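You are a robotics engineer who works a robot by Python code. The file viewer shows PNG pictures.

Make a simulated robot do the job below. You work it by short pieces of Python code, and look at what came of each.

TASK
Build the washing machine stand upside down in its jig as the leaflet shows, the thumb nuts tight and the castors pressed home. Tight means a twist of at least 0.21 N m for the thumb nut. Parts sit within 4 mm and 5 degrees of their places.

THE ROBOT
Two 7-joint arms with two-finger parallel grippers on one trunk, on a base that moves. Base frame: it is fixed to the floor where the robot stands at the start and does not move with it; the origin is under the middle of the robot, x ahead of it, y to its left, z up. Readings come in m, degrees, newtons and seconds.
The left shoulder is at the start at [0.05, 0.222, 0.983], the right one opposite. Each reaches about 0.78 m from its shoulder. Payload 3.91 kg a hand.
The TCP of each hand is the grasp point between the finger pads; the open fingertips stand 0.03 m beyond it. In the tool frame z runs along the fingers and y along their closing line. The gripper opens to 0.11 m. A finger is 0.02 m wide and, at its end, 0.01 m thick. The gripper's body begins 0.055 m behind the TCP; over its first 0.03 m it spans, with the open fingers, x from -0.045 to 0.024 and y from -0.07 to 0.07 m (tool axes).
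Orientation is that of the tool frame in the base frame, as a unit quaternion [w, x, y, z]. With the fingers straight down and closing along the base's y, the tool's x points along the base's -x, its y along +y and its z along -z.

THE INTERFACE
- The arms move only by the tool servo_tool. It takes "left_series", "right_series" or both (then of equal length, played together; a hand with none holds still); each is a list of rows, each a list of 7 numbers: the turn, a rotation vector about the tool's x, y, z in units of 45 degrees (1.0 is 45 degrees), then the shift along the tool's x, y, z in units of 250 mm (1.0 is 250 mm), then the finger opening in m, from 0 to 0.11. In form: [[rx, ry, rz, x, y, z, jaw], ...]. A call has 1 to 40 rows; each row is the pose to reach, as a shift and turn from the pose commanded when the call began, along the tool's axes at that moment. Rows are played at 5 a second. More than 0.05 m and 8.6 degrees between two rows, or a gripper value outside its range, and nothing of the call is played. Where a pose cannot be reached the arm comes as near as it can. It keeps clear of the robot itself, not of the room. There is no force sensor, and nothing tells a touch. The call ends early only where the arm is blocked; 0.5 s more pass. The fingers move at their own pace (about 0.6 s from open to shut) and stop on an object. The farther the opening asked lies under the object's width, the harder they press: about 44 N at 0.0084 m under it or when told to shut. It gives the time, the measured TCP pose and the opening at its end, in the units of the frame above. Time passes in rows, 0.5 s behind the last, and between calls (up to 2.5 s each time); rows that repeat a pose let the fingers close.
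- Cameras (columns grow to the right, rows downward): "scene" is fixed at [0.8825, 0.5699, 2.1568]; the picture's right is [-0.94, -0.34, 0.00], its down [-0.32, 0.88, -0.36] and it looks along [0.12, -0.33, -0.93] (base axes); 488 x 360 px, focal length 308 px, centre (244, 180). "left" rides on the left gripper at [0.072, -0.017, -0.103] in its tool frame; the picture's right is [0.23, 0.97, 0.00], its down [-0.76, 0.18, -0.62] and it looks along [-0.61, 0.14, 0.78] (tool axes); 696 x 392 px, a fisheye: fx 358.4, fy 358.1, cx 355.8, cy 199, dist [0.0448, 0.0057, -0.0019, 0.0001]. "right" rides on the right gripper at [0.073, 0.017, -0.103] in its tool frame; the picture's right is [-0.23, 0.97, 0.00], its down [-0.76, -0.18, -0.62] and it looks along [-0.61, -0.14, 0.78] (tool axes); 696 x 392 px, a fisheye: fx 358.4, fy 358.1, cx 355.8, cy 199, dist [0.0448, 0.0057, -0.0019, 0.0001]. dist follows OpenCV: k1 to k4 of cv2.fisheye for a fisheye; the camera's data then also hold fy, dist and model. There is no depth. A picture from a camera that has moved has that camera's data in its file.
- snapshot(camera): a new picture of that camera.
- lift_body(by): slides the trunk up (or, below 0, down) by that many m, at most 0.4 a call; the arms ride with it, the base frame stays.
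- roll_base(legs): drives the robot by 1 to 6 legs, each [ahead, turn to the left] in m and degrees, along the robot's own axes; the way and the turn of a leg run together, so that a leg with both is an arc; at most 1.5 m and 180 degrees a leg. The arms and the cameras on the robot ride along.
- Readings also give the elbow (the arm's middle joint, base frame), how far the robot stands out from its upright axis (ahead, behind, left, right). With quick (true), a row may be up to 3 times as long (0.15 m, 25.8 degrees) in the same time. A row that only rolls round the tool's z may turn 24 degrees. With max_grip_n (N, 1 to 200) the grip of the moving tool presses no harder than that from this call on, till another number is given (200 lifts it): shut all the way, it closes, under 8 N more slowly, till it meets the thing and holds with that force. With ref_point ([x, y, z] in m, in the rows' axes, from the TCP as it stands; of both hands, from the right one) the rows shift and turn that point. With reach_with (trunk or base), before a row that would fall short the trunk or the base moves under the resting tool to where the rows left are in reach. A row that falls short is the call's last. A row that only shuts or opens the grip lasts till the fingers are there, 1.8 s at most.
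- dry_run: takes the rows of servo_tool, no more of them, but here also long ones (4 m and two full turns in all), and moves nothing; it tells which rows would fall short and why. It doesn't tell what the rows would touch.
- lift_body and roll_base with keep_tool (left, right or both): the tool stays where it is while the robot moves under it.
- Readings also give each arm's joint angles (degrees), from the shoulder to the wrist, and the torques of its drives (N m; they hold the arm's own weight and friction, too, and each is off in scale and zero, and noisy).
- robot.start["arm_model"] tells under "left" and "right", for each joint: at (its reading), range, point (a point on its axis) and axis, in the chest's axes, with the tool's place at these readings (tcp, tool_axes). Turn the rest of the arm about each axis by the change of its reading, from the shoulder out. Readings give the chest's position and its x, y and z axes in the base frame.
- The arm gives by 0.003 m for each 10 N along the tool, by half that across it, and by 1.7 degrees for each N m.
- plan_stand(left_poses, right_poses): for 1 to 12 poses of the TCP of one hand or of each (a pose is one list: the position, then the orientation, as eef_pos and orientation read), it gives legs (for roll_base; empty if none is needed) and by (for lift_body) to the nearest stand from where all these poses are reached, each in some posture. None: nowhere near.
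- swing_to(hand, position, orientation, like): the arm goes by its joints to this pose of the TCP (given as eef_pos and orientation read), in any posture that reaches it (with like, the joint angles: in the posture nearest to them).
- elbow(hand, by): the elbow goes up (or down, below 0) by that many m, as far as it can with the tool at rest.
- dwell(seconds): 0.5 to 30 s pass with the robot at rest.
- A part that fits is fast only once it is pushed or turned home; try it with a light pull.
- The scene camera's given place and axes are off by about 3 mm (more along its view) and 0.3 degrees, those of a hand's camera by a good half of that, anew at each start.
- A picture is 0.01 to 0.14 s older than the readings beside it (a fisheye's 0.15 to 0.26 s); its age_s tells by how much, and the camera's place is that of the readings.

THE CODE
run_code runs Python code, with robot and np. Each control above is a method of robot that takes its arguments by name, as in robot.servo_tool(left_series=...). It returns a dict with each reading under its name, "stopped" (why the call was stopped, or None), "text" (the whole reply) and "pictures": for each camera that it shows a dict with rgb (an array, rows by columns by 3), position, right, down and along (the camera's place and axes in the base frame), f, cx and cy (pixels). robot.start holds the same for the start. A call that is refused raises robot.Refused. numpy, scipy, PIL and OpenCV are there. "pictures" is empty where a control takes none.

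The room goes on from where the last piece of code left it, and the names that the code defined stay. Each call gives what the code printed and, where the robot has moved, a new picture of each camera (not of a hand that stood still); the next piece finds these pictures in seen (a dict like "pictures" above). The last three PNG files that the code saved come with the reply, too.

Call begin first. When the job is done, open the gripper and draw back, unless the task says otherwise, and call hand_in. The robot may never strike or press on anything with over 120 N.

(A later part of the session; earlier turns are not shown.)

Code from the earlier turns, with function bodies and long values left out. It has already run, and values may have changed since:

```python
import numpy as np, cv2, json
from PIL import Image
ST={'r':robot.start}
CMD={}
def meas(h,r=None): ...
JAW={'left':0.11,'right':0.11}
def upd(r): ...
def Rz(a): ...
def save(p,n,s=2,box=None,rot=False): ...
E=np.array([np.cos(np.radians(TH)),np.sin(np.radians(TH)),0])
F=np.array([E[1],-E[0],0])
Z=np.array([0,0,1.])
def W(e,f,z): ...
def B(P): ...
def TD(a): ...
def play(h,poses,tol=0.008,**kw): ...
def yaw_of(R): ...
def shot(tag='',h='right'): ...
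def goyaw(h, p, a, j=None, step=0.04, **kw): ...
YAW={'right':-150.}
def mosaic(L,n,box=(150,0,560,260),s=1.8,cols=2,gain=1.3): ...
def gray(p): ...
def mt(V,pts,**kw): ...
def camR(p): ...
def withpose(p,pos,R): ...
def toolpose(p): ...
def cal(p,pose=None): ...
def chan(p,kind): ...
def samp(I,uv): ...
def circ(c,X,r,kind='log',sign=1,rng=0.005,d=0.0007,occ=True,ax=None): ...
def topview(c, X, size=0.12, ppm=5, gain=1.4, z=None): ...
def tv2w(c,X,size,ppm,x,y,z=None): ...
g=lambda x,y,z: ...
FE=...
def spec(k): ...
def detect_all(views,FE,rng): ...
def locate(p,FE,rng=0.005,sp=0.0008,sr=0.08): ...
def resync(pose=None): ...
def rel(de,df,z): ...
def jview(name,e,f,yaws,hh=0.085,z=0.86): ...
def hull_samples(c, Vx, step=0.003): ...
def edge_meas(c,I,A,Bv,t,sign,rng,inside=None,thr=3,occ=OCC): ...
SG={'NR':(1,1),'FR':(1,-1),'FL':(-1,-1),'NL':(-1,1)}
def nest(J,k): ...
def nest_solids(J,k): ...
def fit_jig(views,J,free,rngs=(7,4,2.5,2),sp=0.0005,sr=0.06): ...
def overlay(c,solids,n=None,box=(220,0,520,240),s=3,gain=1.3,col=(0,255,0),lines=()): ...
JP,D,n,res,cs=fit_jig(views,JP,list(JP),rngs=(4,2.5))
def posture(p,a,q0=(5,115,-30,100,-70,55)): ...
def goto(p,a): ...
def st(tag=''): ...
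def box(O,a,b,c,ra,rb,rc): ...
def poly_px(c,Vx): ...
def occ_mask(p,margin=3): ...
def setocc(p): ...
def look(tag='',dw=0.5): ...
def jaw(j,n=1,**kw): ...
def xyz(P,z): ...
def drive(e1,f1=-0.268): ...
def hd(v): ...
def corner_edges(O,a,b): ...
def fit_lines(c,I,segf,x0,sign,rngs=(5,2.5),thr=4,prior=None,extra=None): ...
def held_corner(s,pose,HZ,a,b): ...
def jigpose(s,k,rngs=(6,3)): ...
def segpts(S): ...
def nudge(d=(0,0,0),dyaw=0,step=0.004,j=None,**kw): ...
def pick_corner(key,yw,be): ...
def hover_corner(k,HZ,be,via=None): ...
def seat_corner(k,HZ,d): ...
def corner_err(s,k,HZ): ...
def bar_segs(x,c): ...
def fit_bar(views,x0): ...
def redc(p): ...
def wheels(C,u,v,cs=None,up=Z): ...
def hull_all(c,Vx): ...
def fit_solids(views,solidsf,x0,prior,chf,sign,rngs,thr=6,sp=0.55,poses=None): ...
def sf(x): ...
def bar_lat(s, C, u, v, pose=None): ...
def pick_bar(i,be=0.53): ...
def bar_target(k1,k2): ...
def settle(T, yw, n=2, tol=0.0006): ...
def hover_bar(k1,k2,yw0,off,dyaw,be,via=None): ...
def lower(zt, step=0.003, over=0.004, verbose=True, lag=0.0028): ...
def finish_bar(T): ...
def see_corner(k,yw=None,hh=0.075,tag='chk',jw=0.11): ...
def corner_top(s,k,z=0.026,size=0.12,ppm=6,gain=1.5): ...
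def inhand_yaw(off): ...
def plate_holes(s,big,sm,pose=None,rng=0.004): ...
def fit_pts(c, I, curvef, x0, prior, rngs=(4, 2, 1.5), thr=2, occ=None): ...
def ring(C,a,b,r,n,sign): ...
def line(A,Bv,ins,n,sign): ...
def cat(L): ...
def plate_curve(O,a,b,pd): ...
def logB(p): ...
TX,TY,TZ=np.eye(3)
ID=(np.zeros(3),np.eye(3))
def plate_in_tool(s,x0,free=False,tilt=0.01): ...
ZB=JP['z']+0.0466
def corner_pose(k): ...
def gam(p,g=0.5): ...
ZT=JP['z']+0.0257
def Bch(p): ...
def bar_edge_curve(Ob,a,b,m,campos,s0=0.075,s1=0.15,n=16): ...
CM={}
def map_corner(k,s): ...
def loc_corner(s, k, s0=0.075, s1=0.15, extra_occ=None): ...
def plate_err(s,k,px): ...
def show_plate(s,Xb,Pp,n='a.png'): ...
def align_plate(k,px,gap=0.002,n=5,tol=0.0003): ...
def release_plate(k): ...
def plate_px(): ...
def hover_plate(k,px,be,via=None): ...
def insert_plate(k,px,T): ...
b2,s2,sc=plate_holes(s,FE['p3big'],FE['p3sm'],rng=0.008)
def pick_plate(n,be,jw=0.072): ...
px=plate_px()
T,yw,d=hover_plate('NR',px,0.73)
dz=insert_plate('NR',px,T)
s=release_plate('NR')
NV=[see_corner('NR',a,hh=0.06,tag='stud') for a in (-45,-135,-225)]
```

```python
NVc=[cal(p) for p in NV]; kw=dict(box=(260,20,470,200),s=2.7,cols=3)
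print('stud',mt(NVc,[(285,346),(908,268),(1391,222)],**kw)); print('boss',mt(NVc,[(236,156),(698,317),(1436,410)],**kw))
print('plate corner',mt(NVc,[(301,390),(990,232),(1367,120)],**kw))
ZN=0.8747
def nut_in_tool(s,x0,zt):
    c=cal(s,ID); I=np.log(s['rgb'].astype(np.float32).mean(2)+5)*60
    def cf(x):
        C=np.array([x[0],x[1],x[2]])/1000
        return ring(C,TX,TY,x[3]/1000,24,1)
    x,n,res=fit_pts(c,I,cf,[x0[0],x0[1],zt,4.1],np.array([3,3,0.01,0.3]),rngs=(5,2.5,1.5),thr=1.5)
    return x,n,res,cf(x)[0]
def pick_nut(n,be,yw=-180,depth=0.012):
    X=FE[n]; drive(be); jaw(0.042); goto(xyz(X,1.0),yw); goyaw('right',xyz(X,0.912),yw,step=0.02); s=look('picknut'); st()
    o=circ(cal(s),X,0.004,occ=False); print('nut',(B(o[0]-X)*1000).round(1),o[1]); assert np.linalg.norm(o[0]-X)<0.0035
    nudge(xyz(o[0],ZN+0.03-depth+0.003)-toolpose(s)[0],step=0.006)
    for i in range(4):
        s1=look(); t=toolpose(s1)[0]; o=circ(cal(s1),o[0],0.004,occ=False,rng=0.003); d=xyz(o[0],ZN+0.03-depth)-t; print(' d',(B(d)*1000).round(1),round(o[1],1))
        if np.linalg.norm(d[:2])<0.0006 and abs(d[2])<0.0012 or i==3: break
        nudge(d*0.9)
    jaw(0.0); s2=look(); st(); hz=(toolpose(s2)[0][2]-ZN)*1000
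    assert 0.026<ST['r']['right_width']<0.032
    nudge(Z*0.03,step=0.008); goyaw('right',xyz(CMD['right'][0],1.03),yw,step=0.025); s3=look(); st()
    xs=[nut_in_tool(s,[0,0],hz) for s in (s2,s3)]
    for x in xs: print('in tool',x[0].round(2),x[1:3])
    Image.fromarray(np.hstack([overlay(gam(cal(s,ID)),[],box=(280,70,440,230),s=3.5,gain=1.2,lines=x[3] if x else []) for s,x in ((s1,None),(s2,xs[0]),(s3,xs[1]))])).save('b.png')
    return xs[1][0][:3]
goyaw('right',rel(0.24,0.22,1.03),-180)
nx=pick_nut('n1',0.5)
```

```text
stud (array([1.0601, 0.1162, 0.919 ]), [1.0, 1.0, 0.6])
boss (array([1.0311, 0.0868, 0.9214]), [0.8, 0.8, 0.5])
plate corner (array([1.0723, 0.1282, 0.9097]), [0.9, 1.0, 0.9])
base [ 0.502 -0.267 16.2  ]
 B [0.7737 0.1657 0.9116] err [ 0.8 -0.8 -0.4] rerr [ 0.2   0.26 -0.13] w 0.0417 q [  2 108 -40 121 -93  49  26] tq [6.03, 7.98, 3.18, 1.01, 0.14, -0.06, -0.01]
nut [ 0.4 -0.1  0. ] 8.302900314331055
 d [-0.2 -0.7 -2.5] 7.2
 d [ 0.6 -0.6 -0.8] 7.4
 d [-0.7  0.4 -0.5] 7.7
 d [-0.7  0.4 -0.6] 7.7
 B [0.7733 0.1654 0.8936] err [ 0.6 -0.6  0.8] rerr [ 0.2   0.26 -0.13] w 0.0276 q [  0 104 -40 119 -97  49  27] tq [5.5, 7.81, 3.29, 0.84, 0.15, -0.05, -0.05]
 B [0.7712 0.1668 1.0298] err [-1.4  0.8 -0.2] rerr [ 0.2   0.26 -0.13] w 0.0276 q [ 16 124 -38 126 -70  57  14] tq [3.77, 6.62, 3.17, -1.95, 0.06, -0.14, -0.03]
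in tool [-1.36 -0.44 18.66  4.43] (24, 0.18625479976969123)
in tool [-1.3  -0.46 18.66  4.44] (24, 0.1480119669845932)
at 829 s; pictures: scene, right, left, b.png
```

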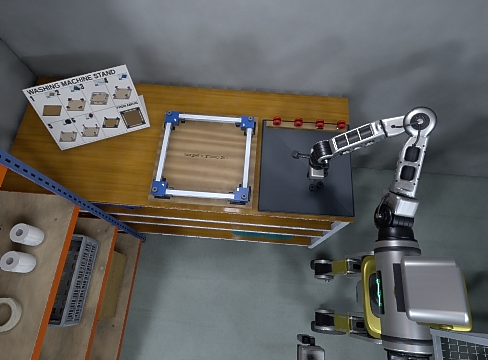

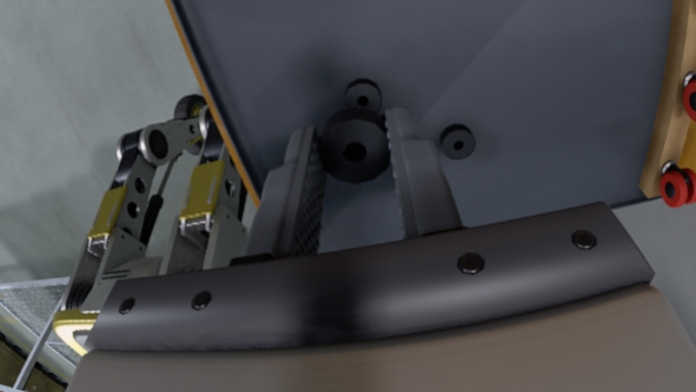

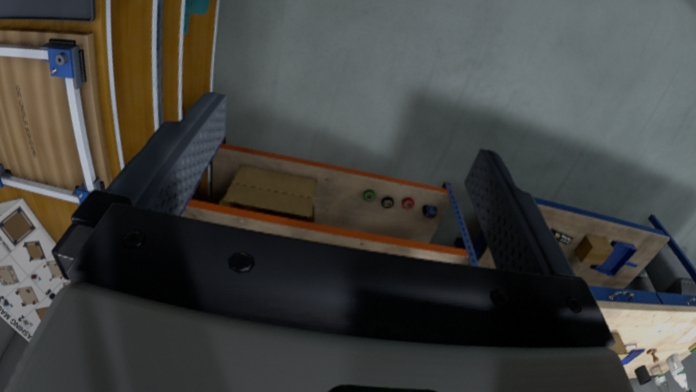

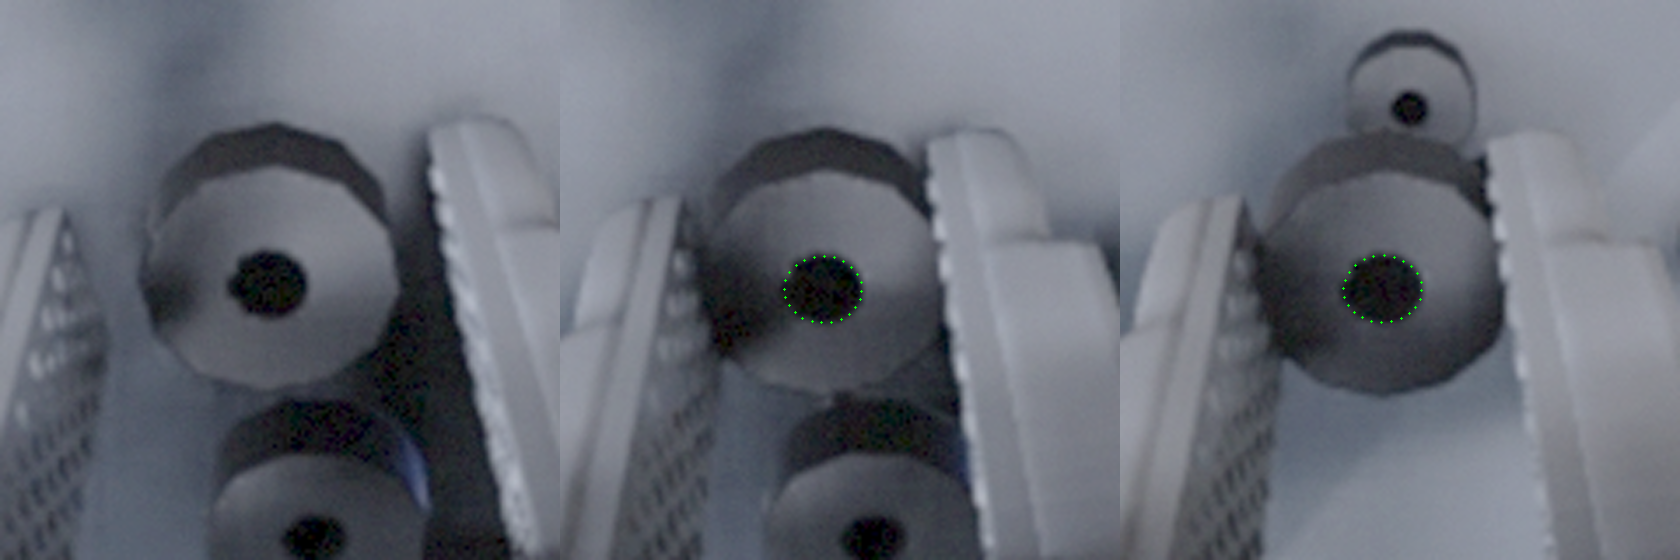

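```python
ZS=ZB-0.0024; ZPL=ZT+0.0085; NH=0.0198
def logL(p): return np.log(p['rgb'].astype(np.float32).mean(2)+5)*60
def boss_fit(s,X0,rng=0.004):
    c=cal(s); o=circ(c,xyz(X0,ZB),0.00385,occ=False,rng=rng); return o[0],o[1]
def plate_fit(s,X0,a,b,solid=None):
    c=cal(s); oc=occ_mask(s)
    if solid is not None: cv2.fillConvexPoly(oc,poly_px(c,solid),1); oc=cv2.dilate(oc,np.ones((5,5),np.uint8))
    def cf(x):
        O=xyz(X0,ZPL)+W(x[0],x[1],0)/1000; R=Rz(x[2]); aa,bb=R@a,R@b
        Cn=[O+aa*u+bb*v for u,v in ((-.017,-.017),(.042,-.017),(.042,.042),(-.017,.042))]
        return cat([line(Cn[i],Cn[(i+1)%4],O+.0125*(aa+bb),16,-1) for i in range(4)])
    I=chan(s,'blue')
    x,n,res=fit_pts(c,I,cf,[0,0,0],np.array([3,3,2.]),rngs=(6,3,2),thr=4,occ=oc)
    return xyz(X0,ZPL)+W(x[0],x[1],0)/1000,x[2],n,res,cf(x)[0]
def nut_high(k,nx,be,via=None):
    O,a,b=nest(JP,k); dg=hd(a+b); dg=dg-360 if dg>0 else dg; yw=dg
    S=CM[k][0]+0.029*(a+b); T=xyz(S,ZS+NH)-TD(yw)@(nx/1000); print('contact TCP',B(T).round(4),yw)
    drive(be)
    if via is not None: goto(via,yw); goyaw('right',xyz(T,1.015),yw,step=0.025)
    else: goto(xyz(T,1.015),yw)
    s=look('nuthigh'+k); st()
    Xb,sc=boss_fit(s,CM[k][0]); print('boss',(B(Xb-O)*1000).round(1),sc)
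    im=topview(gam(cal(s),0.7),xyz(Xb+0.029*(a+b),ZS),0.02,30,1.0); cv2.circle(im,(300,300),105,(0,255,0),1)
    Image.fromarray(np.hstack([im,overlay(gam(cal(s),0.7),[],box=(260,0,460,200),s=3,gain=1,lines=ring(Xb,E,F,0.00385,12,1)[0])])).save('a.png')
    return T,yw,s,Xb
T,yw,sH,Xb=nut_high('NR',nx,0.76)
```

```text
contact TCP [1.0588 0.1144 0.9584] -45.51991943277049
base [ 0.763 -0.264 16.9  ]
 B [1.0595 0.1146 1.0153] err [0.7 0.2 0.3] rerr [ 0.04  0.16 -0.03] w 0.0276 q [   7  112  -22  128  -80   65 -104] tq [5.57, 6.53, 3.8, -0.5, 0.16, -0.05, -0.07]
boss [ 0.8 -0.  46.6] 7.848001003265381
at 836 s; pictures: scene, right, left, a.png
```

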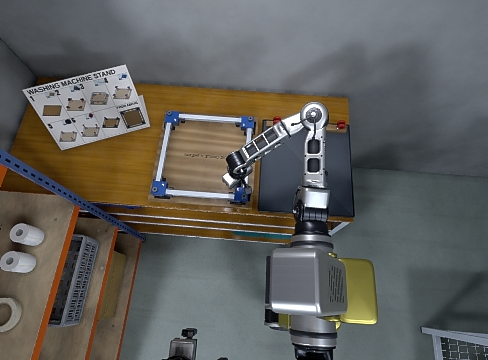

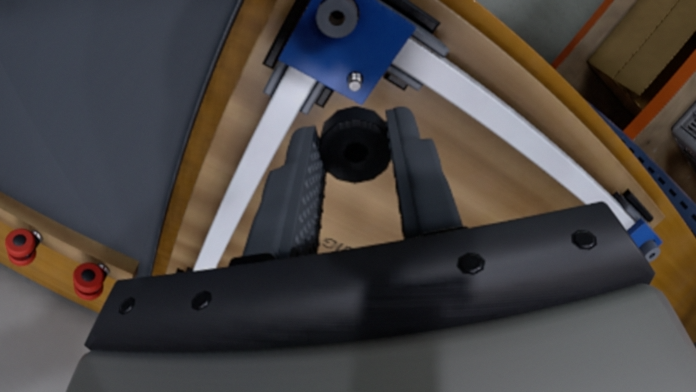

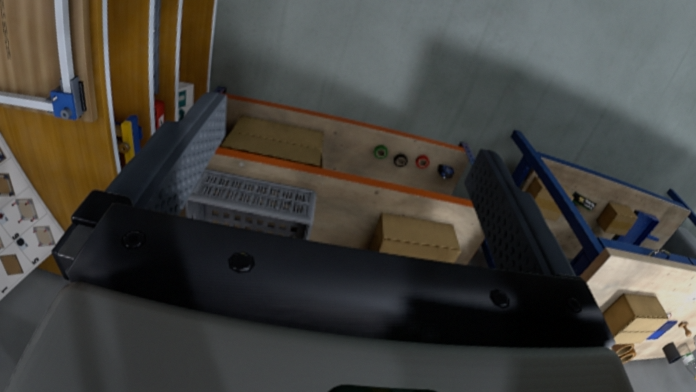

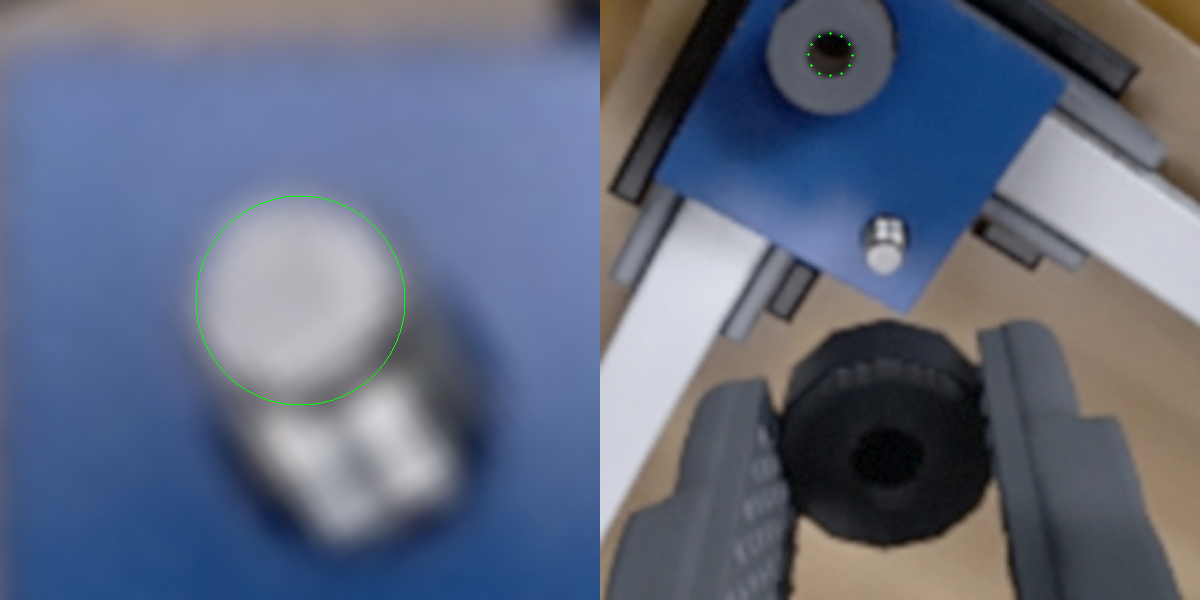

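```python
SREL={k:np.array([29.15,29.15]) for k in SG}
def nut_err(s,k,nx):
    O,a,b=nest(JP,k); t,R=toolpose(s); H=t+R@(nx/1000)-Z*NH
    sv=(a*SREL[k][0]+b*SREL[k][1])/1000
    Xb,sc=boss_fit(s,CM[k][0],rng=0.0045); S=xyz(Xb+sv,ZS)
    return H-S,sc,Xb
def show_nut(s,Xb,n='a.png'):
    overlay(gam(cal(s),0.6),[],n,box=(240,0,480,230),s=4,gain=1.1,lines=ring(Xb,E,F,0.00385,12,1)[0])
def align_nut(k,nx,T,yw,gap=0.002,n=6,tol=0.0004):
    goyaw('right',T+Z*0.012,yw,step=0.015); s=look(); nudge(T+Z*0.004-toolpose(s)[0],step=0.004)
    for i in range(n):
        s=look('nut'+k); d,sc,Xb=nut_err(s,k,nx); print(' err',(B(d)*1000).round(2),round(sc,1))
        assert np.linalg.norm(d[:2])<0.004 and sc>4
        if (np.linalg.norm(d[:2])<tol and d[2]<gap+0.0015) or i==n-1: break
        nudge(-d*[1,1,0]*0.7+Z*(-(d[2]-gap) if d[2]>gap+0.001 else 0))
    show_nut(s,Xb); return d
def drop_nut(k,nx,lagmax=0.002):
    still=0
    for i in range(20):
        z0=meas('right')[0][2]; nudge(-Z*0.001); z=meas('right')[0][2]; lag=z-CMD['right'][0][2]
        s=look(); d,sc,Xb=nut_err(s,k,nx); print((B(d)*1000).round(2),round(sc,1),'z',round(z,4),'lag',round(lag*1000,1),ST['r']['right_joint torques'])
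        still=still+1 if z>z0-0.0003 else 0
        if lag>lagmax and still>=2: break
    show_nut(s,Xb,'c.png'); return d
d=align_nut('NR',nx,T,yw)
d=drop_nut('NR',nx)
```

```text
err [-1.63 -0.07  5.98] 7.9
 err [-0.45 -0.26  1.17] 8.1
 err [-0.5   0.06 -1.2 ] 8.0
 err [-0.48  0.01 -1.21] 8.0
 err [-0.48  0.01 -1.21] 8.0
 err [-0.48  0.01 -1.15] 8.0
[-0.6  -0.28 -0.9 ] 8.1 z 0.9578 lag 0.5 [6.54, 6.56, 3.92, 0.36, 0.18, -0.06, -0.03]
[ 0.09 -0.3  -2.23] 8.0 z 0.9568 lag 0.5 [6.27, 6.88, 3.54, 0.96, 0.27, -0.2, -0.07]
[ 0.05  0.03 -3.57] 7.9 z 0.955 lag -0.3 [6.23, 6.63, 3.95, 1.01, 0.28, -0.13, -0.05]
[-0.01 -0.24 -3.35] 8.0 z 0.9549 lag 0.6 [6.36, 6.62, 3.68, 1.46, 0.61, -0.33, -0.07]
[-0.07 -0.14 -4.72] 8.1 z 0.9538 lag 0.5 [6.04, 6.35, 3.75, 0.67, 0.23, -0.08, -0.08]
[-0.18 -0.15 -4.73] 8.0 z 0.9537 lag 1.4 [6.22, 6.92, 3.74, 0.86, 0.16, -0.07, -0.08]
[ 0.1   0.95 -6.17] 8.0 z 0.9527 lag 1.4 [6.53, 6.62, 3.66, 0.88, 0.2, -0.03, -0.05]
[ 0.37  0.82 -7.98] 8.1 z 0.9501 lag -0.2 [5.67, 6.27, 3.47, 1.31, 0.19, -0.23, -0.04]
[ 0.33  0.83 -8.05] 8.1 z 0.9501 lag 0.8 [5.3, 6.41, 3.32, 1.22, 0.24, -0.35, -0.1]
[ 0.42  0.82 -8.05] 8.1 z 0.9501 lag 1.8 [5.22, 5.89, 3.19, 1.04, 0.22, -0.51, -0.13]
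[ 0.43  0.7  -7.91] 8.2 z 0.95 lag 2.7 [4.66, 5.65, 2.89, 0.72, 0.16, -0.66, -0.12]
at 853 s; pictures: scene, right, a.png, c.png
```

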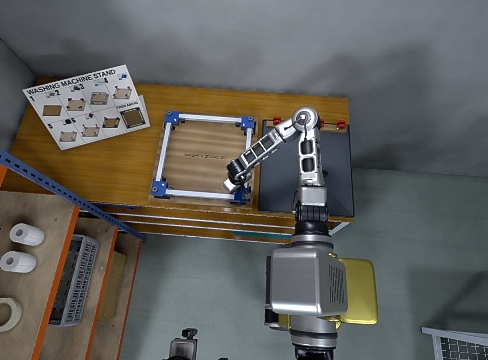

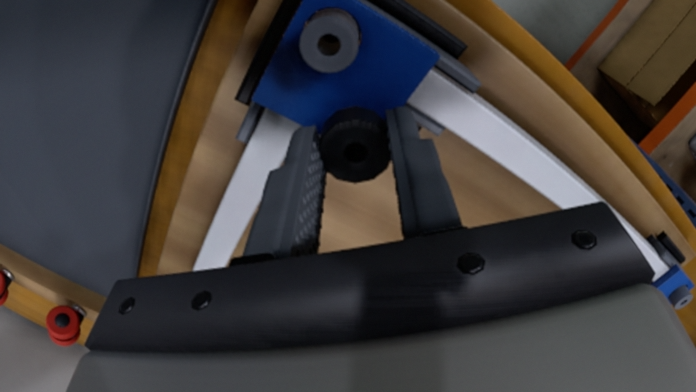

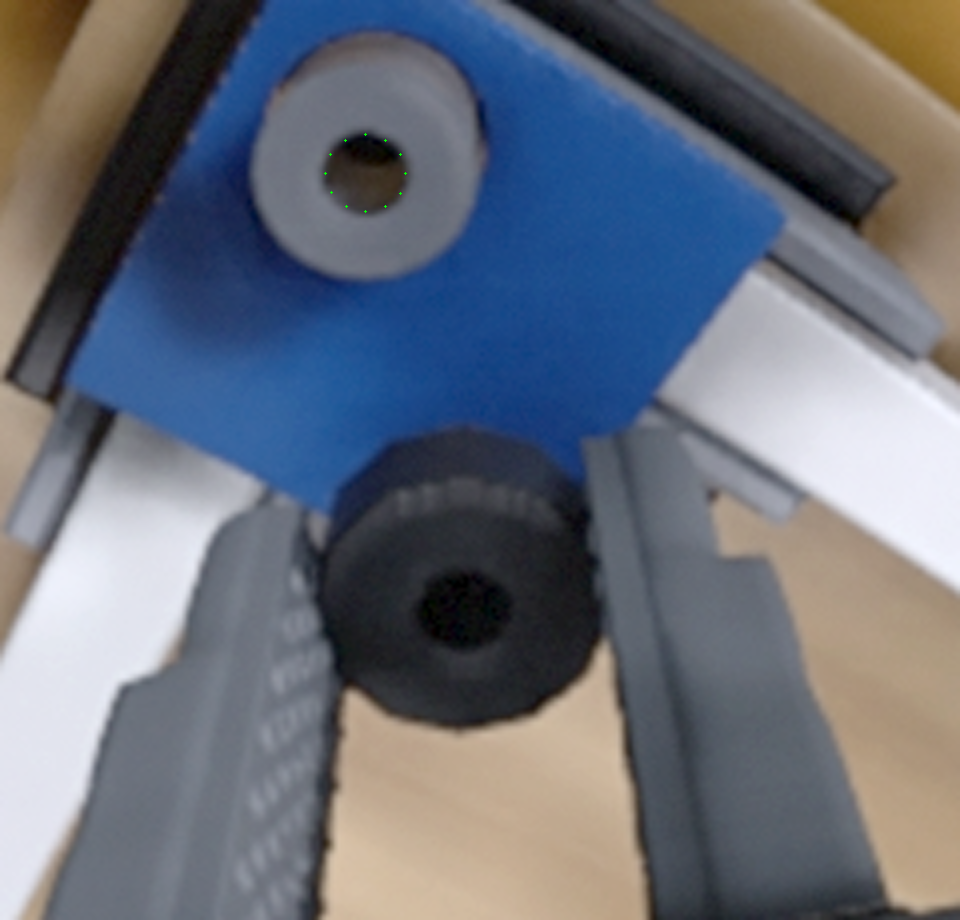

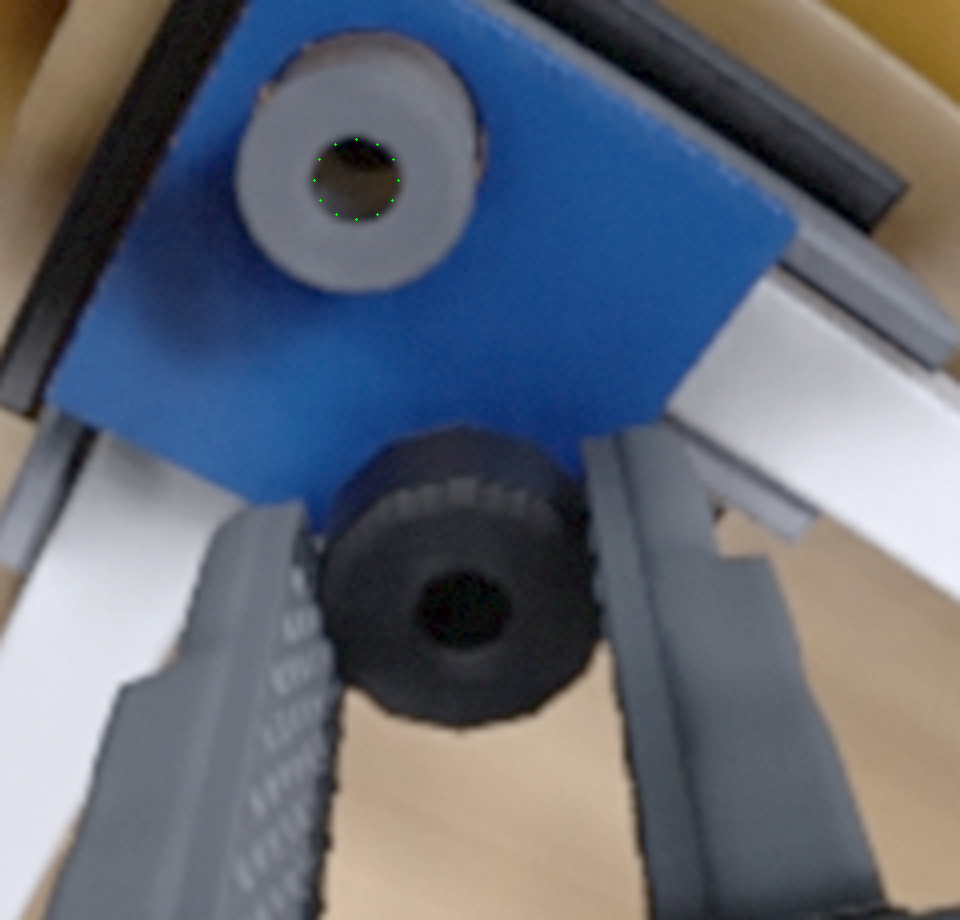

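```python
def tq7(n=3):
    v=[ST['r']['right_joint torques'][6]]
    for i in range(n-1): v.append(upd(robot.dwell(seconds=0.5))['right_joint torques'][6])
    return float(np.mean(v))
def turn(deg,nx=(0,0,0),dz=0,rate=8,**kw):
    # deg>0: clockwise seen from above, about the vertical through the tool point nx (mm)
    p0,R0=CMD['right']; v=np.array([nx[0],nx[1],0])/1000; A=p0+R0@v; n=int(np.ceil(abs(deg)/rate)); ps=[]
    for i in range(1,n+1):
        R=Rz(-deg*i/n)@R0; ps.append((A-R@v+Z*dz*i/n,R,JAW['right']))
    y=YAW['right']; r=play('right',ps,**kw); YAW['right']=y-deg; return r
def tline(tag=''):
    t7=tq7(); p,R=meas('right'); r=ST['r']
    print(tag,'yaw',round(YAW['right'],1),'j7',r['right_joint angles'][6],'tq7',round(t7,3),'z',round(p[2],4),'err',(B(p-CMD['right'][0])*1000).round(1),'yawerr',round((yaw_of(R)-YAW['right']+180)%360-180,2),'w',r['right_width'],r['right_joint torques'][:6]); return t7
nudge(Z*0.0008,max_grip_n=18); tline('start')
PICS=[]
for i in range(9):
    turn(10 if i<2 else 30,nx); t=tline(); PICS.append(shot('turn'))
    if abs(t+0.06)>0.2: break
mosaic([gam(p,0.6) for p in PICS[-8:]],'a.png',box=(260,20,460,220),s=2.1,cols=4,gain=1.1)
```

```text
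start yaw -45.5 j7 -99.8 tq7 -0.133 z 0.95 err [1.4 0.4 1.9] yawerr -0.14 w 0.0276 [5.14, 5.68, 3.42, 0.79, 0.14, -0.34]
 yaw -55.5 j7 -89.6 tq7 -0.023 z 0.9499 err [1.3 0.2 1.8] yawerr 0.11 w 0.0276 [5.11, 5.45, 3.22, 1.73, 0.55, -0.61]
 yaw -65.5 j7 -79.4 tq7 -0.05 z 0.9497 err [-0.3  1.1  1.6] yawerr -0.02 w 0.0274 [5.49, 6.2, 3.18, 0.84, 0.28, -0.34]
 yaw -95.5 j7 -50.0 tq7 0.007 z 0.9496 err [-0.6  1.   1.5] yawerr 0.07 w 0.0275 [4.98, 6.52, 2.72, 0.22, -0.14, 0.11]
 yaw -125.5 j7 -20.3 tq7 -0.003 z 0.9496 err [ 0.5 -0.7  1.5] yawerr 0.14 w 0.0275 [5.29, 6.53, 3.39, -0.26, -0.33, -0.5]
 yaw -155.5 j7 9.9 tq7 -0.007 z 0.9495 err [ 0.5 -1.1  1.4] yawerr 0.27 w 0.0275 [5.57, 6.37, 3.2, 0.76, 0.2, -0.29]
 yaw -185.5 j7 39.8 tq7 0.0 z 0.9501 err [-0.4 -2.   2. ] yawerr -0.04 w 0.0275 [4.73, 6.62, 2.83, 0.09, -0.2, -0.06]
 yaw -215.5 j7 69.5 tq7 -0.023 z 0.9497 err [-0.5  0.2  1.6] yawerr 0.07 w 0.0275 [4.46, 6.99, 2.35, -0.14, -0.12, 0.49]
 yaw -245.5 j7 99.6 tq7 0.003 z 0.9497 err [-0.1 -0.6  1.6] yawerr -0.13 w 0.0275 [4.53, 6.75, 2.23, -0.03, -0.15, 0.38]
 yaw -275.5 j7 130.0 tq7 -0.01 z 0.9506 err [ 0.3 -0.5  2.5] yawerr -0.09 w 0.0275 [5.32, 6.29, 2.91, 0.73, 0.16, -0.18]
at 873 s; pictures: scene, right, a.png
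```

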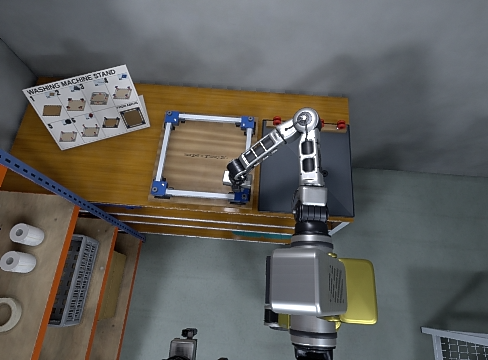

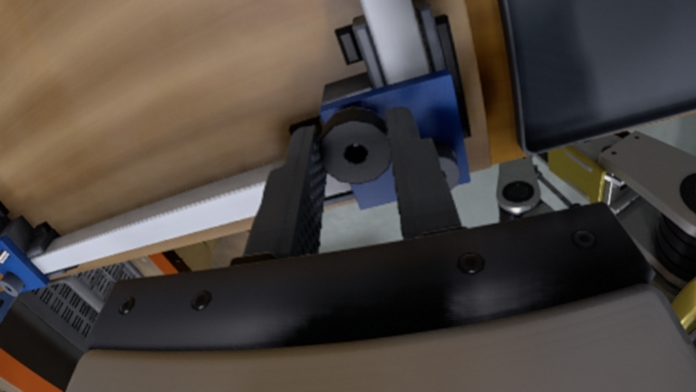

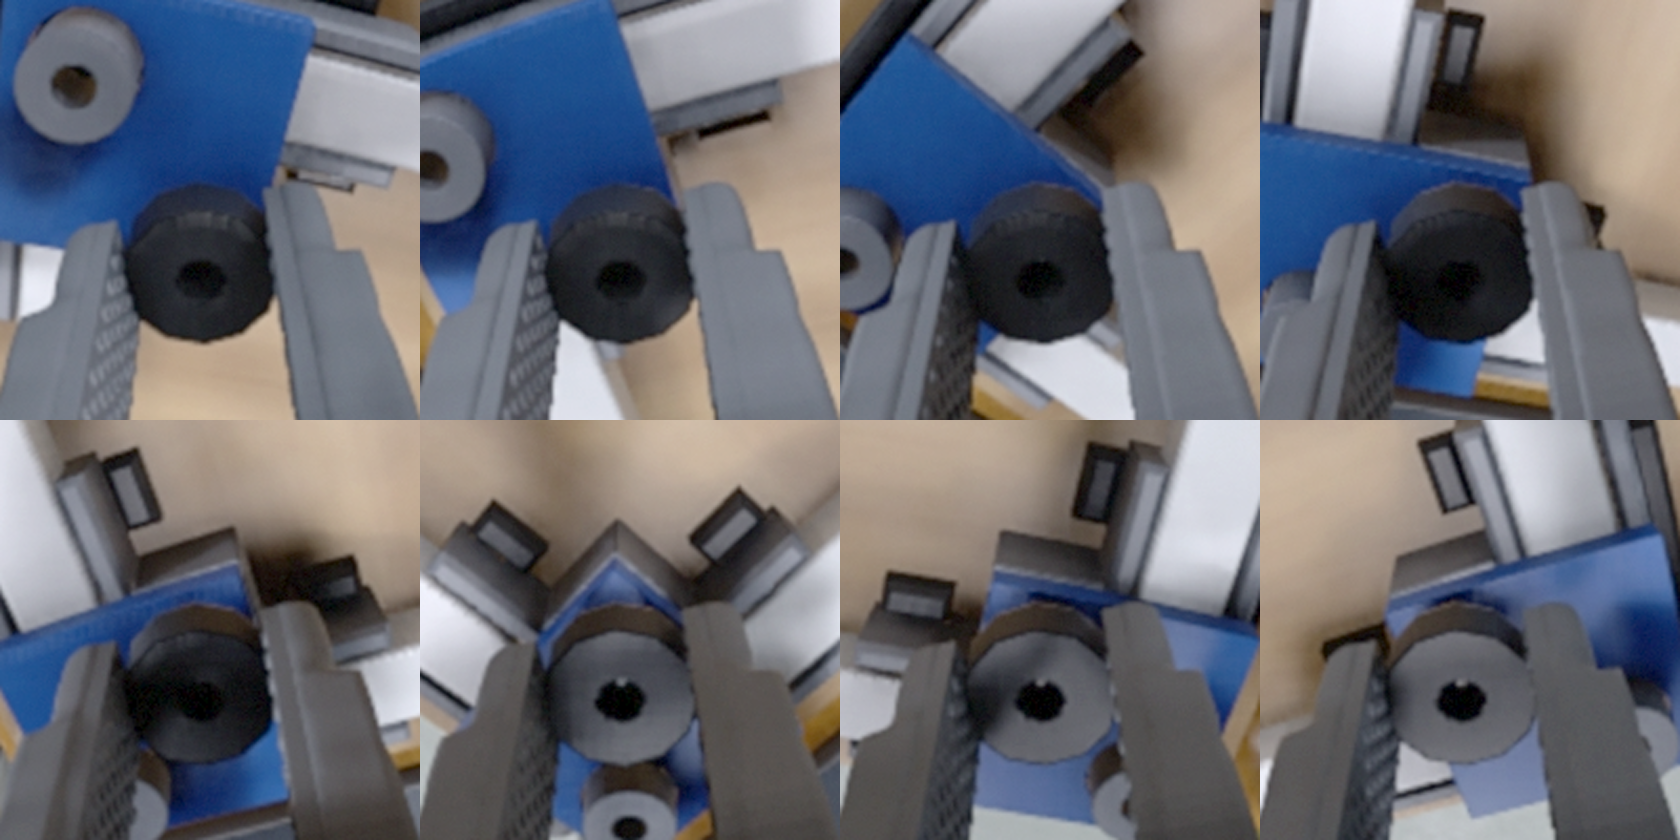

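```python
def nut_obs(s,k,zn):
    O,a,b=nest(JP,k); c=cal(s); Xb,sc=boss_fit(s,CM[k][0],rng=0.0045)
    o=circ(c,xyz(Xb+0.02915*(a+b),zn),0.0042,occ=False,rng=0.003)
    I=logL(s)
    x,n,res=fit_pts(c,I,lambda x: ring(o[0]+W(x[0],x[1],0)/1000,E,F,x[2]/1000,24,1),[0,0,4.3],np.array([1,1,.3]),rngs=(2,1.5),thr=1.5); Xn=o[0]+W(x[0],x[1],0)/1000
    x,n,res=fit_pts(c,I,lambda x: ring(Xb+W(x[0],x[1],0)/1000,E,F,x[2]/1000,24,1),[0,0,3.9],np.array([1,1,.3]),rngs=(2,1.5),thr=1.5); Xb=Xb+W(x[0],x[1],0)/1000
    d=Xn-c['position']; return Xn,Xb,d[:2]/-d[2],(round(sc,1),round(o[1],1))
def nut_height(views,k,zn=0.9317):
    A=[];y=[]
    for s in views:
        Xn,Xb,h,sc=nut_obs(s,k,zn)
        if min(sc)<3.5: print('  weak',sc); continue
        A+=[[1,0,h[0]],[0,1,h[1]]]; y+=list((Xn-Xb)[:2]*1000)
    x,res,_,_=np.linalg.lstsq(np.array(A),np.array(y),rcond=None); O,a,b=nest(JP,k); v=np.r_[x[:2],0]
    print('nut top over boss top mm',round((zn-ZB)*1000+x[2],2),'rel',round(v@a,2),round(v@b,2),'res',np.sqrt(res/len(y)).round(2),len(y)//2)
    return (zn-ZB)*1000+x[2]
def back_and_measure(k,yaws,zup=0.972,jw=0.05):
    O,a,b=nest(JP,k); S=CM[k][0]+0.02915*(a+b); V=[]
    goyaw('right',xyz(CMD['right'][0],zup),YAW['right'],step=0.008); jaw(jw)
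    for y in yaws:
        goyaw('right',xyz(S,zup),YAW['right']); goyaw('right',None,y); V.append(look('nuth'+k))
    return V
nudge(Z*0.0015); jaw(0.035); st()
V=back_and_measure('NR',(-225,-45)); st()
h=nut_height(V,'NR')
mosaic([gam(p,0.6) for p in V],'a.png',box=(260,0,460,230),s=3.5,cols=2,gain=1.1)
```

```text
B [1.06   0.1169 0.9483] err [ 0.8 -0.2 -1.3] rerr [-0.16 -0.03  0.07] w 0.0347 q [  1 101 -24 125 -94  65 130] tq [5.83, 6.64, 3.58, 0.9, 0.14, -0.07, -0.07]
 B [1.0596 0.1163 0.9721] err [0.1 0.5 0.1] rerr [0.   0.   0.04] w 0.0496 q [   5  104  -25  126  -90   66 -102] tq [6.08, 7.17, 3.89, 0.3, 0.18, -0.02, -0.03]
nut top over boss top mm 10.57 rel 28.97 29.03 res [0.03] 2
at 882 s; pictures: scene, right, a.png
```

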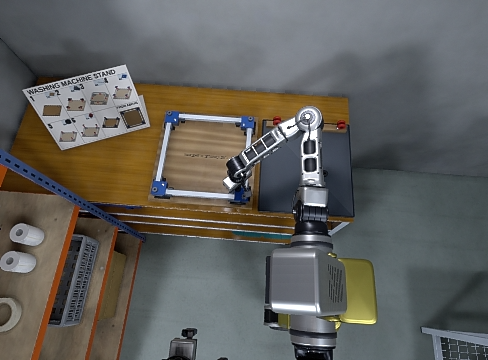

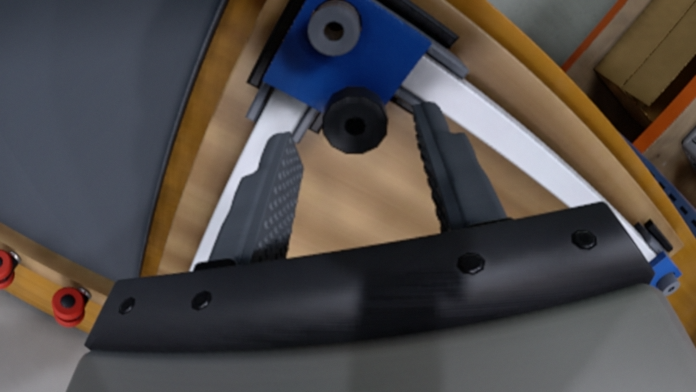

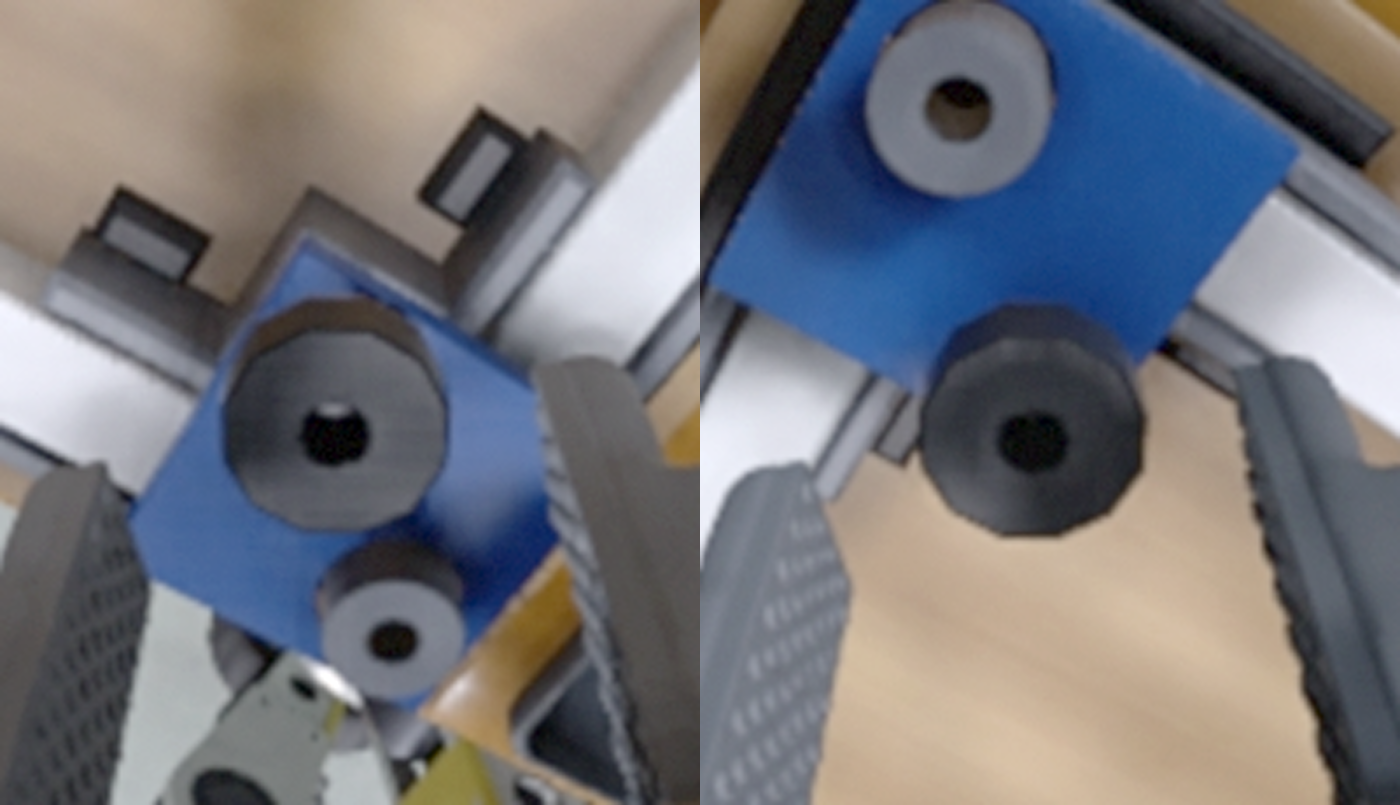

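```python
def prism(C,r,h,n=24):
    th=np.linspace(0,2*np.pi,n,endpoint=False)[:,None]; U=np.cos(th)*E+np.sin(th)*F
    return np.vstack([C+U*r,C+U*r-Z*h])
def nut_cyl(s,X0,zn):
    f=lambda x:[prism(xyz(X0,zn)+W(x[0],x[1],0)/1000,x[2]/1000,NH)]
    def ch(p):
        im=p['rgb'].astype(np.float32); return np.log(im.max(2)+10)*60
    x,n,res,cs=fit_solids([s],f,[0,0,14.4],np.array([2,2,.4]),ch,0,(4,2,1.5),thr=2,sp=0.001)
    return xyz(X0,zn)+W(x[0],x[1],0)/1000,x[2],n,res
def nut_height(views,k,zn=0.9307):
    A=[];y=[]; O,a,b=nest(JP,k)
    for s in views:
        Xn,Xb,h,sc=nut_obs(s,k,zn); Xc,r,n,res=nut_cyl(s,Xb+0.029*(a+b),zn); print('   cyl',round(r,2),n,round(res,2),(B(Xc-Xn)*1000).round(2)[:2],sc)
        A+=[[1,0,h[0]],[0,1,h[1]]]; y+=list((Xc-Xb)[:2]*1000)
    x,res,_,_=np.linalg.lstsq(np.array(A),np.array(y),rcond=None); v=np.r_[x[:2],0]
    print('nut top over boss top mm',round((zn-ZB)*1000+x[2],2),'rel',round(v@a,2),round(v@b,2),'res',np.sqrt(res/len(y)).round(2))
    return (zn-ZB)*1000+x[2]
nut_height(V,'NR')
def regrip(k,zn,j7=-160,zg=0.9522,grip=18,yw=None):
    O,a,b=nest(JP,k); S=CM[k][0]+0.029*(a+b)
    assert meas('right')[0][2]>0.966
    if yw is None: yw=YAW['right']+ST['r']['right_joint angles'][6]-j7
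    goyaw('right',None,yw); jaw(0.038); s=look(); Xn=nut_cyl(s,S,zn)[0]
    nudge(xyz(Xn,zg+0.012)-toolpose(s)[0],step=0.006)
    s=look(); Xn=nut_cyl(s,Xn,zn)[0]; nudge(xyz(Xn,zg)-toolpose(s)[0],step=0.006)
    for i in range(3):
        s=look(); t,R=toolpose(s); Xn=nut_cyl(s,Xn,zn)[0]; d=xyz(Xn,zg)-t
        if (np.linalg.norm(d[:2])<0.0007 and abs(d[2])<0.0012) or i==2: break
        nudge(d*0.7)
    print(' regrip off',(R.T@d*1000).round(1))
    jaw(0.0,max_grip_n=grip); s=look(); t,R=toolpose(s); x=nut_in_tool(s,[0,0],(t[2]-zn)*1000)[0]
    print(' in tool',x.round(2),'w',ST['r']['right_width']); return np.array([x[0],0,x[2]])
TQ0=-0.06
def stroke(nx,inc=30,lim=0.13,jmax=160,push=0.001):
    nudge(-Z*push)
    while ST['r']['right_joint angles'][6]<jmax-5:
        turn(min(inc,jmax-ST['r']['right_joint angles'][6]),nx); t=tline()
        if t-TQ0>lim: return t-TQ0
    return None
nx2=regrip('NR',0.9315); tline('gripped')
r=stroke(nx2); print(r)
```

```text
cyl 14.57 [17] 0.36 [-0.4  -0.37] (8.6, 7.8)
   cyl 14.48 [17] 0.17 [-0.28  0.17] (8.3, 6.8)
nut top over boss top mm 11.09 rel 28.63 28.93 res [0.04]
 regrip off [ 0.2  0.3 -1.1]
 in tool [ 0.6  -0.32 19.71  4.57] w 0.0292
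gripped yaw 13.1 j7 -159.2 tq7 -0.05 z 0.9515 err [ 0.   0.1 -0.1] yawerr 0.22 w 0.0292 [6.24, 7.24, 3.8, 0.63, 0.06, 0.02]
 yaw -16.9 j7 -128.9 tq7 -0.0 z 0.95 err [ 0.7  0.2 -0.6] yawerr -0.13 w 0.0292 [4.74, 6.62, 2.35, 1.22, 0.46, 0.49]
 yaw -46.9 j7 -99.1 tq7 -0.05 z 0.9499 err [ 0.6 -0.2 -0.7] yawerr 0.05 w 0.0292 [6.23, 6.46, 4.01, 1.48, 0.46, -0.29]
 yaw -76.9 j7 -69.3 tq7 -0.02 z 0.9497 err [-1.   0.2 -0.9] yawerr 0.13 w 0.0292 [6.48, 6.97, 3.99, 0.87, 0.13, -0.26]
 yaw -106.9 j7 -39.4 tq7 -0.09 z 0.9496 err [-0.6  0.6 -1. ] yawerr -0.07 w 0.0292 [6.36, 7.36, 3.93, 0.57, 0.04, -0.1]
 yaw -136.9 j7 -9.2 tq7 -0.05 z 0.9502 err [-0.7 -0.2 -0.4] yawerr 0.08 w 0.0292 [6.31, 7.13, 3.99, 0.42, -0.02, -0.19]
 yaw -166.9 j7 20.7 tq7 -0.023 z 0.9503 err [-0.6  0.1 -0.3] yawerr -0.03 w 0.0292 [7.03, 7.91, 4.23, -0.55, -0.51, 0.26]
 yaw -196.9 j7 51.2 tq7 -0.063 z 0.9496 err [ 0.2  0.1 -1. ] yawerr -0.02 w 0.0292 [6.13, 7.19, 3.9, 0.58, -0.05, -0.05]
 yaw -226.9 j7 81.1 tq7 -0.01 z 0.9496 err [ 0.7 -1.1 -1. ] yawerr -0.06 w 0.0292 [7.5, 7.57, 5.11, -0.76, -0.95, -0.11]
 yaw -256.9 j7 111.5 tq7 0.007 z 0.9493 err [ 0.7 -1.2 -1.3] yawerr -0.28 w 0.0292 [6.7, 7.76, 4.35, -0.63, -0.77, 0.25]
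 yaw -286.9 j7 141.3 tq7 -0.01 z 0.9496 err [ 1.2 -0.9 -1. ] yawerr -0.07 w 0.0292 [6.82, 7.86, 3.98, -0.12, -0.67, 0.27]
 yaw -305.6 j7 159.6 tq7 -0.0 z 0.9497 err [ 1.8 -0.3 -0.9] yawerr -0.35 w 0.0292 [7.16, 8.09, 4.41, -0.31, -0.51, 0.26]
None
at 913 s; pictures: scene, right
```

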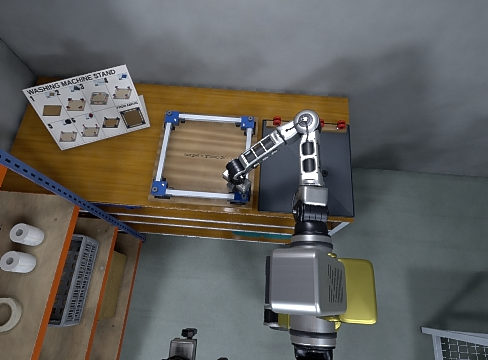

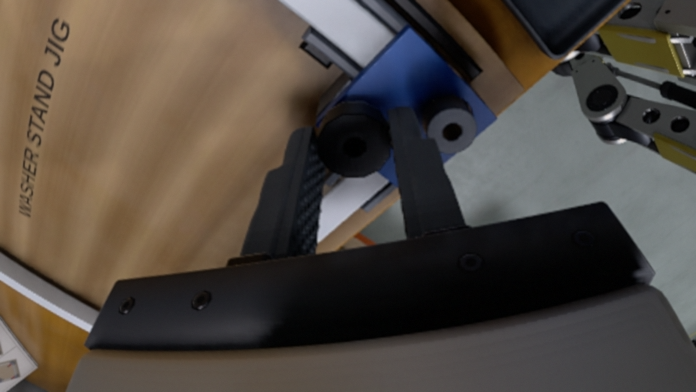

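```python
s=look(); print(nut_in_tool(s,[0,0],19.7)[0])
jaw(0.0335); V2=back_and_measure('NR',(-225,-45)); h=nut_height(V2,'NR')
mosaic([gam(p,0.6) for p in V+V2],'a.png',box=(290,20,430,210),s=3,cols=4,gain=1.1)
```

```text
[ 0.5344276  -0.22190362 19.69999327  4.49947448]
   cyl 14.41 [17] 0.38 [-0.62 -0.73] (8.5, 7.0)
   cyl 14.41 [16] 0.21 [-0.29 -0.07] (8.2, 7.0)
nut top over boss top mm 10.12 rel 28.36 28.41 res [0.04]
at 922 s; pictures: scene, right, a.png
```

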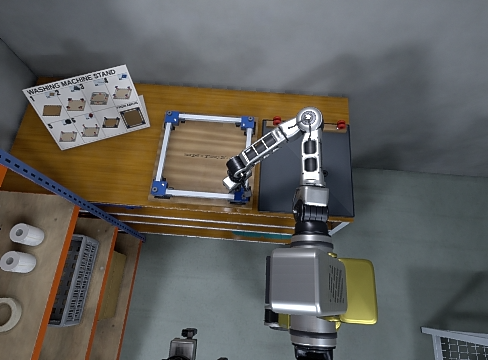

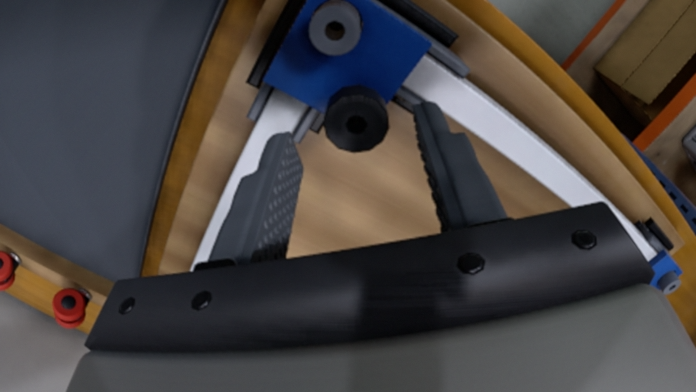

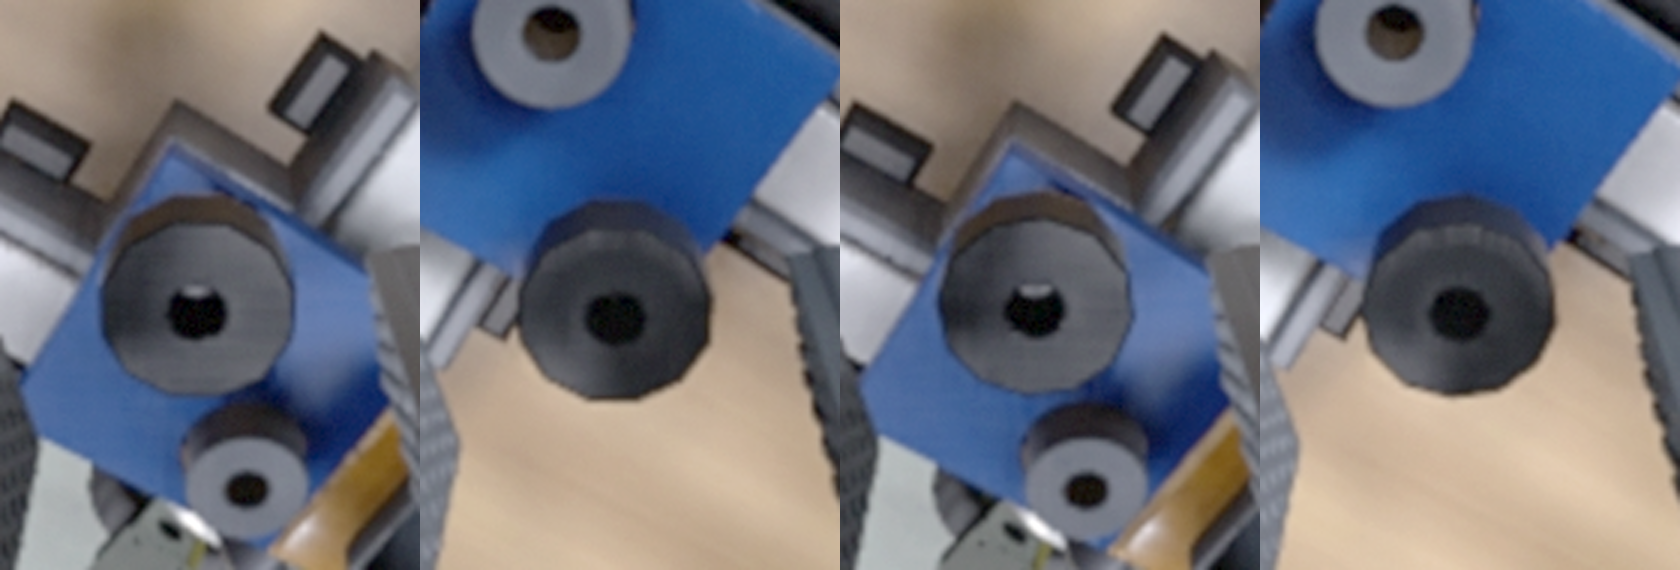

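```python
def stroke(nx,inc=32,lim=0.14,jmax=160,pitch=0.001,quiet=True):
    log=[]
    while ST['r']['right_joint angles'][6]<jmax-5:
        a=min(inc,jmax-ST['r']['right_joint angles'][6]); turn(a,nx,dz=-pitch*a/360); t=tq7(2); log.append(round(t-TQ0,2))
        if t-TQ0>lim:
            t=tline('rise')
            if t-TQ0>lim: print(log); return t-TQ0
    print(log); tline('end'); return None
zn=0.9315
for i in range(3):
    nx2=regrip('NR',zn,zg=0.953)
    r=stroke(nx2)
    if r: break
    jaw(0.0335); V2=back_and_measure('NR',(-225,-45)); h=nut_height(V2,'NR'); zn-=0.001
s=look(); save(gam(s,0.6),'a.png',4,box=(240,20,480,230))
```

```text
regrip off [-0.4  0.   0.3]
 in tool [ 0.21  0.05 21.85  4.48] w 0.0292
[0.02, 0.04, -0.06, 0.07, -0.01, -0.01, 0.02, -0.03, 0.04, 0.0]
end yaw -306.0 j7 160.1 tq7 -0.117 z 0.9531 err [1.1 0.5 0.2] yawerr -0.11 w 0.0292 [6.07, 6.87, 3.73, 1.11, 0.14, 0.02]
   cyl 14.25 [17] 0.46 [-0.61 -0.82] (8.5, 6.4)
   cyl 14.17 [17] 0.23 [-0.22  0.11] (8.3, 6.6)
nut top over boss top mm 9.16 rel 28.19 28.68 res [0.03]
 regrip off [-0.3 -0.1  0.2]
 in tool [-0.23 -0.11 22.59  4.48] w 0.0291
[0.01, 0.03, -0.03, -0.0, -0.01, 0.1, -0.03, -0.06, -0.02, -0.0]
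end yaw -306.0 j7 159.8 tq7 -0.083 z 0.9511 err [ 1.  -0.7 -0.9] yawerr 0.05 w 0.0291 [7.07, 7.26, 4.55, 0.73, -0.01, 0.0]
   cyl 13.87 [17] 0.53 [-1.19 -1.46] (8.7, 7.5)
   cyl 14.38 [16] 0.25 [-0.35 -0.13] (8.2, 6.9)
nut top over boss top mm 8.8 rel 27.99 28.68 res [0.01]
 regrip off [-0.  -0.4  0.1]
 in tool [-0.89 -0.12 24.44  4.46] w 0.0285
rise yaw -242.7 j7 96.4 tq7 0.013 z 0.9531 err [-0.4 -0.   0.5] yawerr -0.07 w 0.0285 [6.42, 5.89, 4.06, 0.47, -0.04, -0.91]
rise yaw -274.7 j7 128.7 tq7 0.113 z 0.9536 err [-0.8  0.2  1.1] yawerr -0.27 w 0.0287 [6.14, 5.56, 4.23, 1.35, 0.38, -1.18]
[0.07, 0.09, 0.03, 0.04, 0.08, 0.08, 0.14, 0.15, 0.26]
at 1018 s; pictures: scene, right, a.png
```

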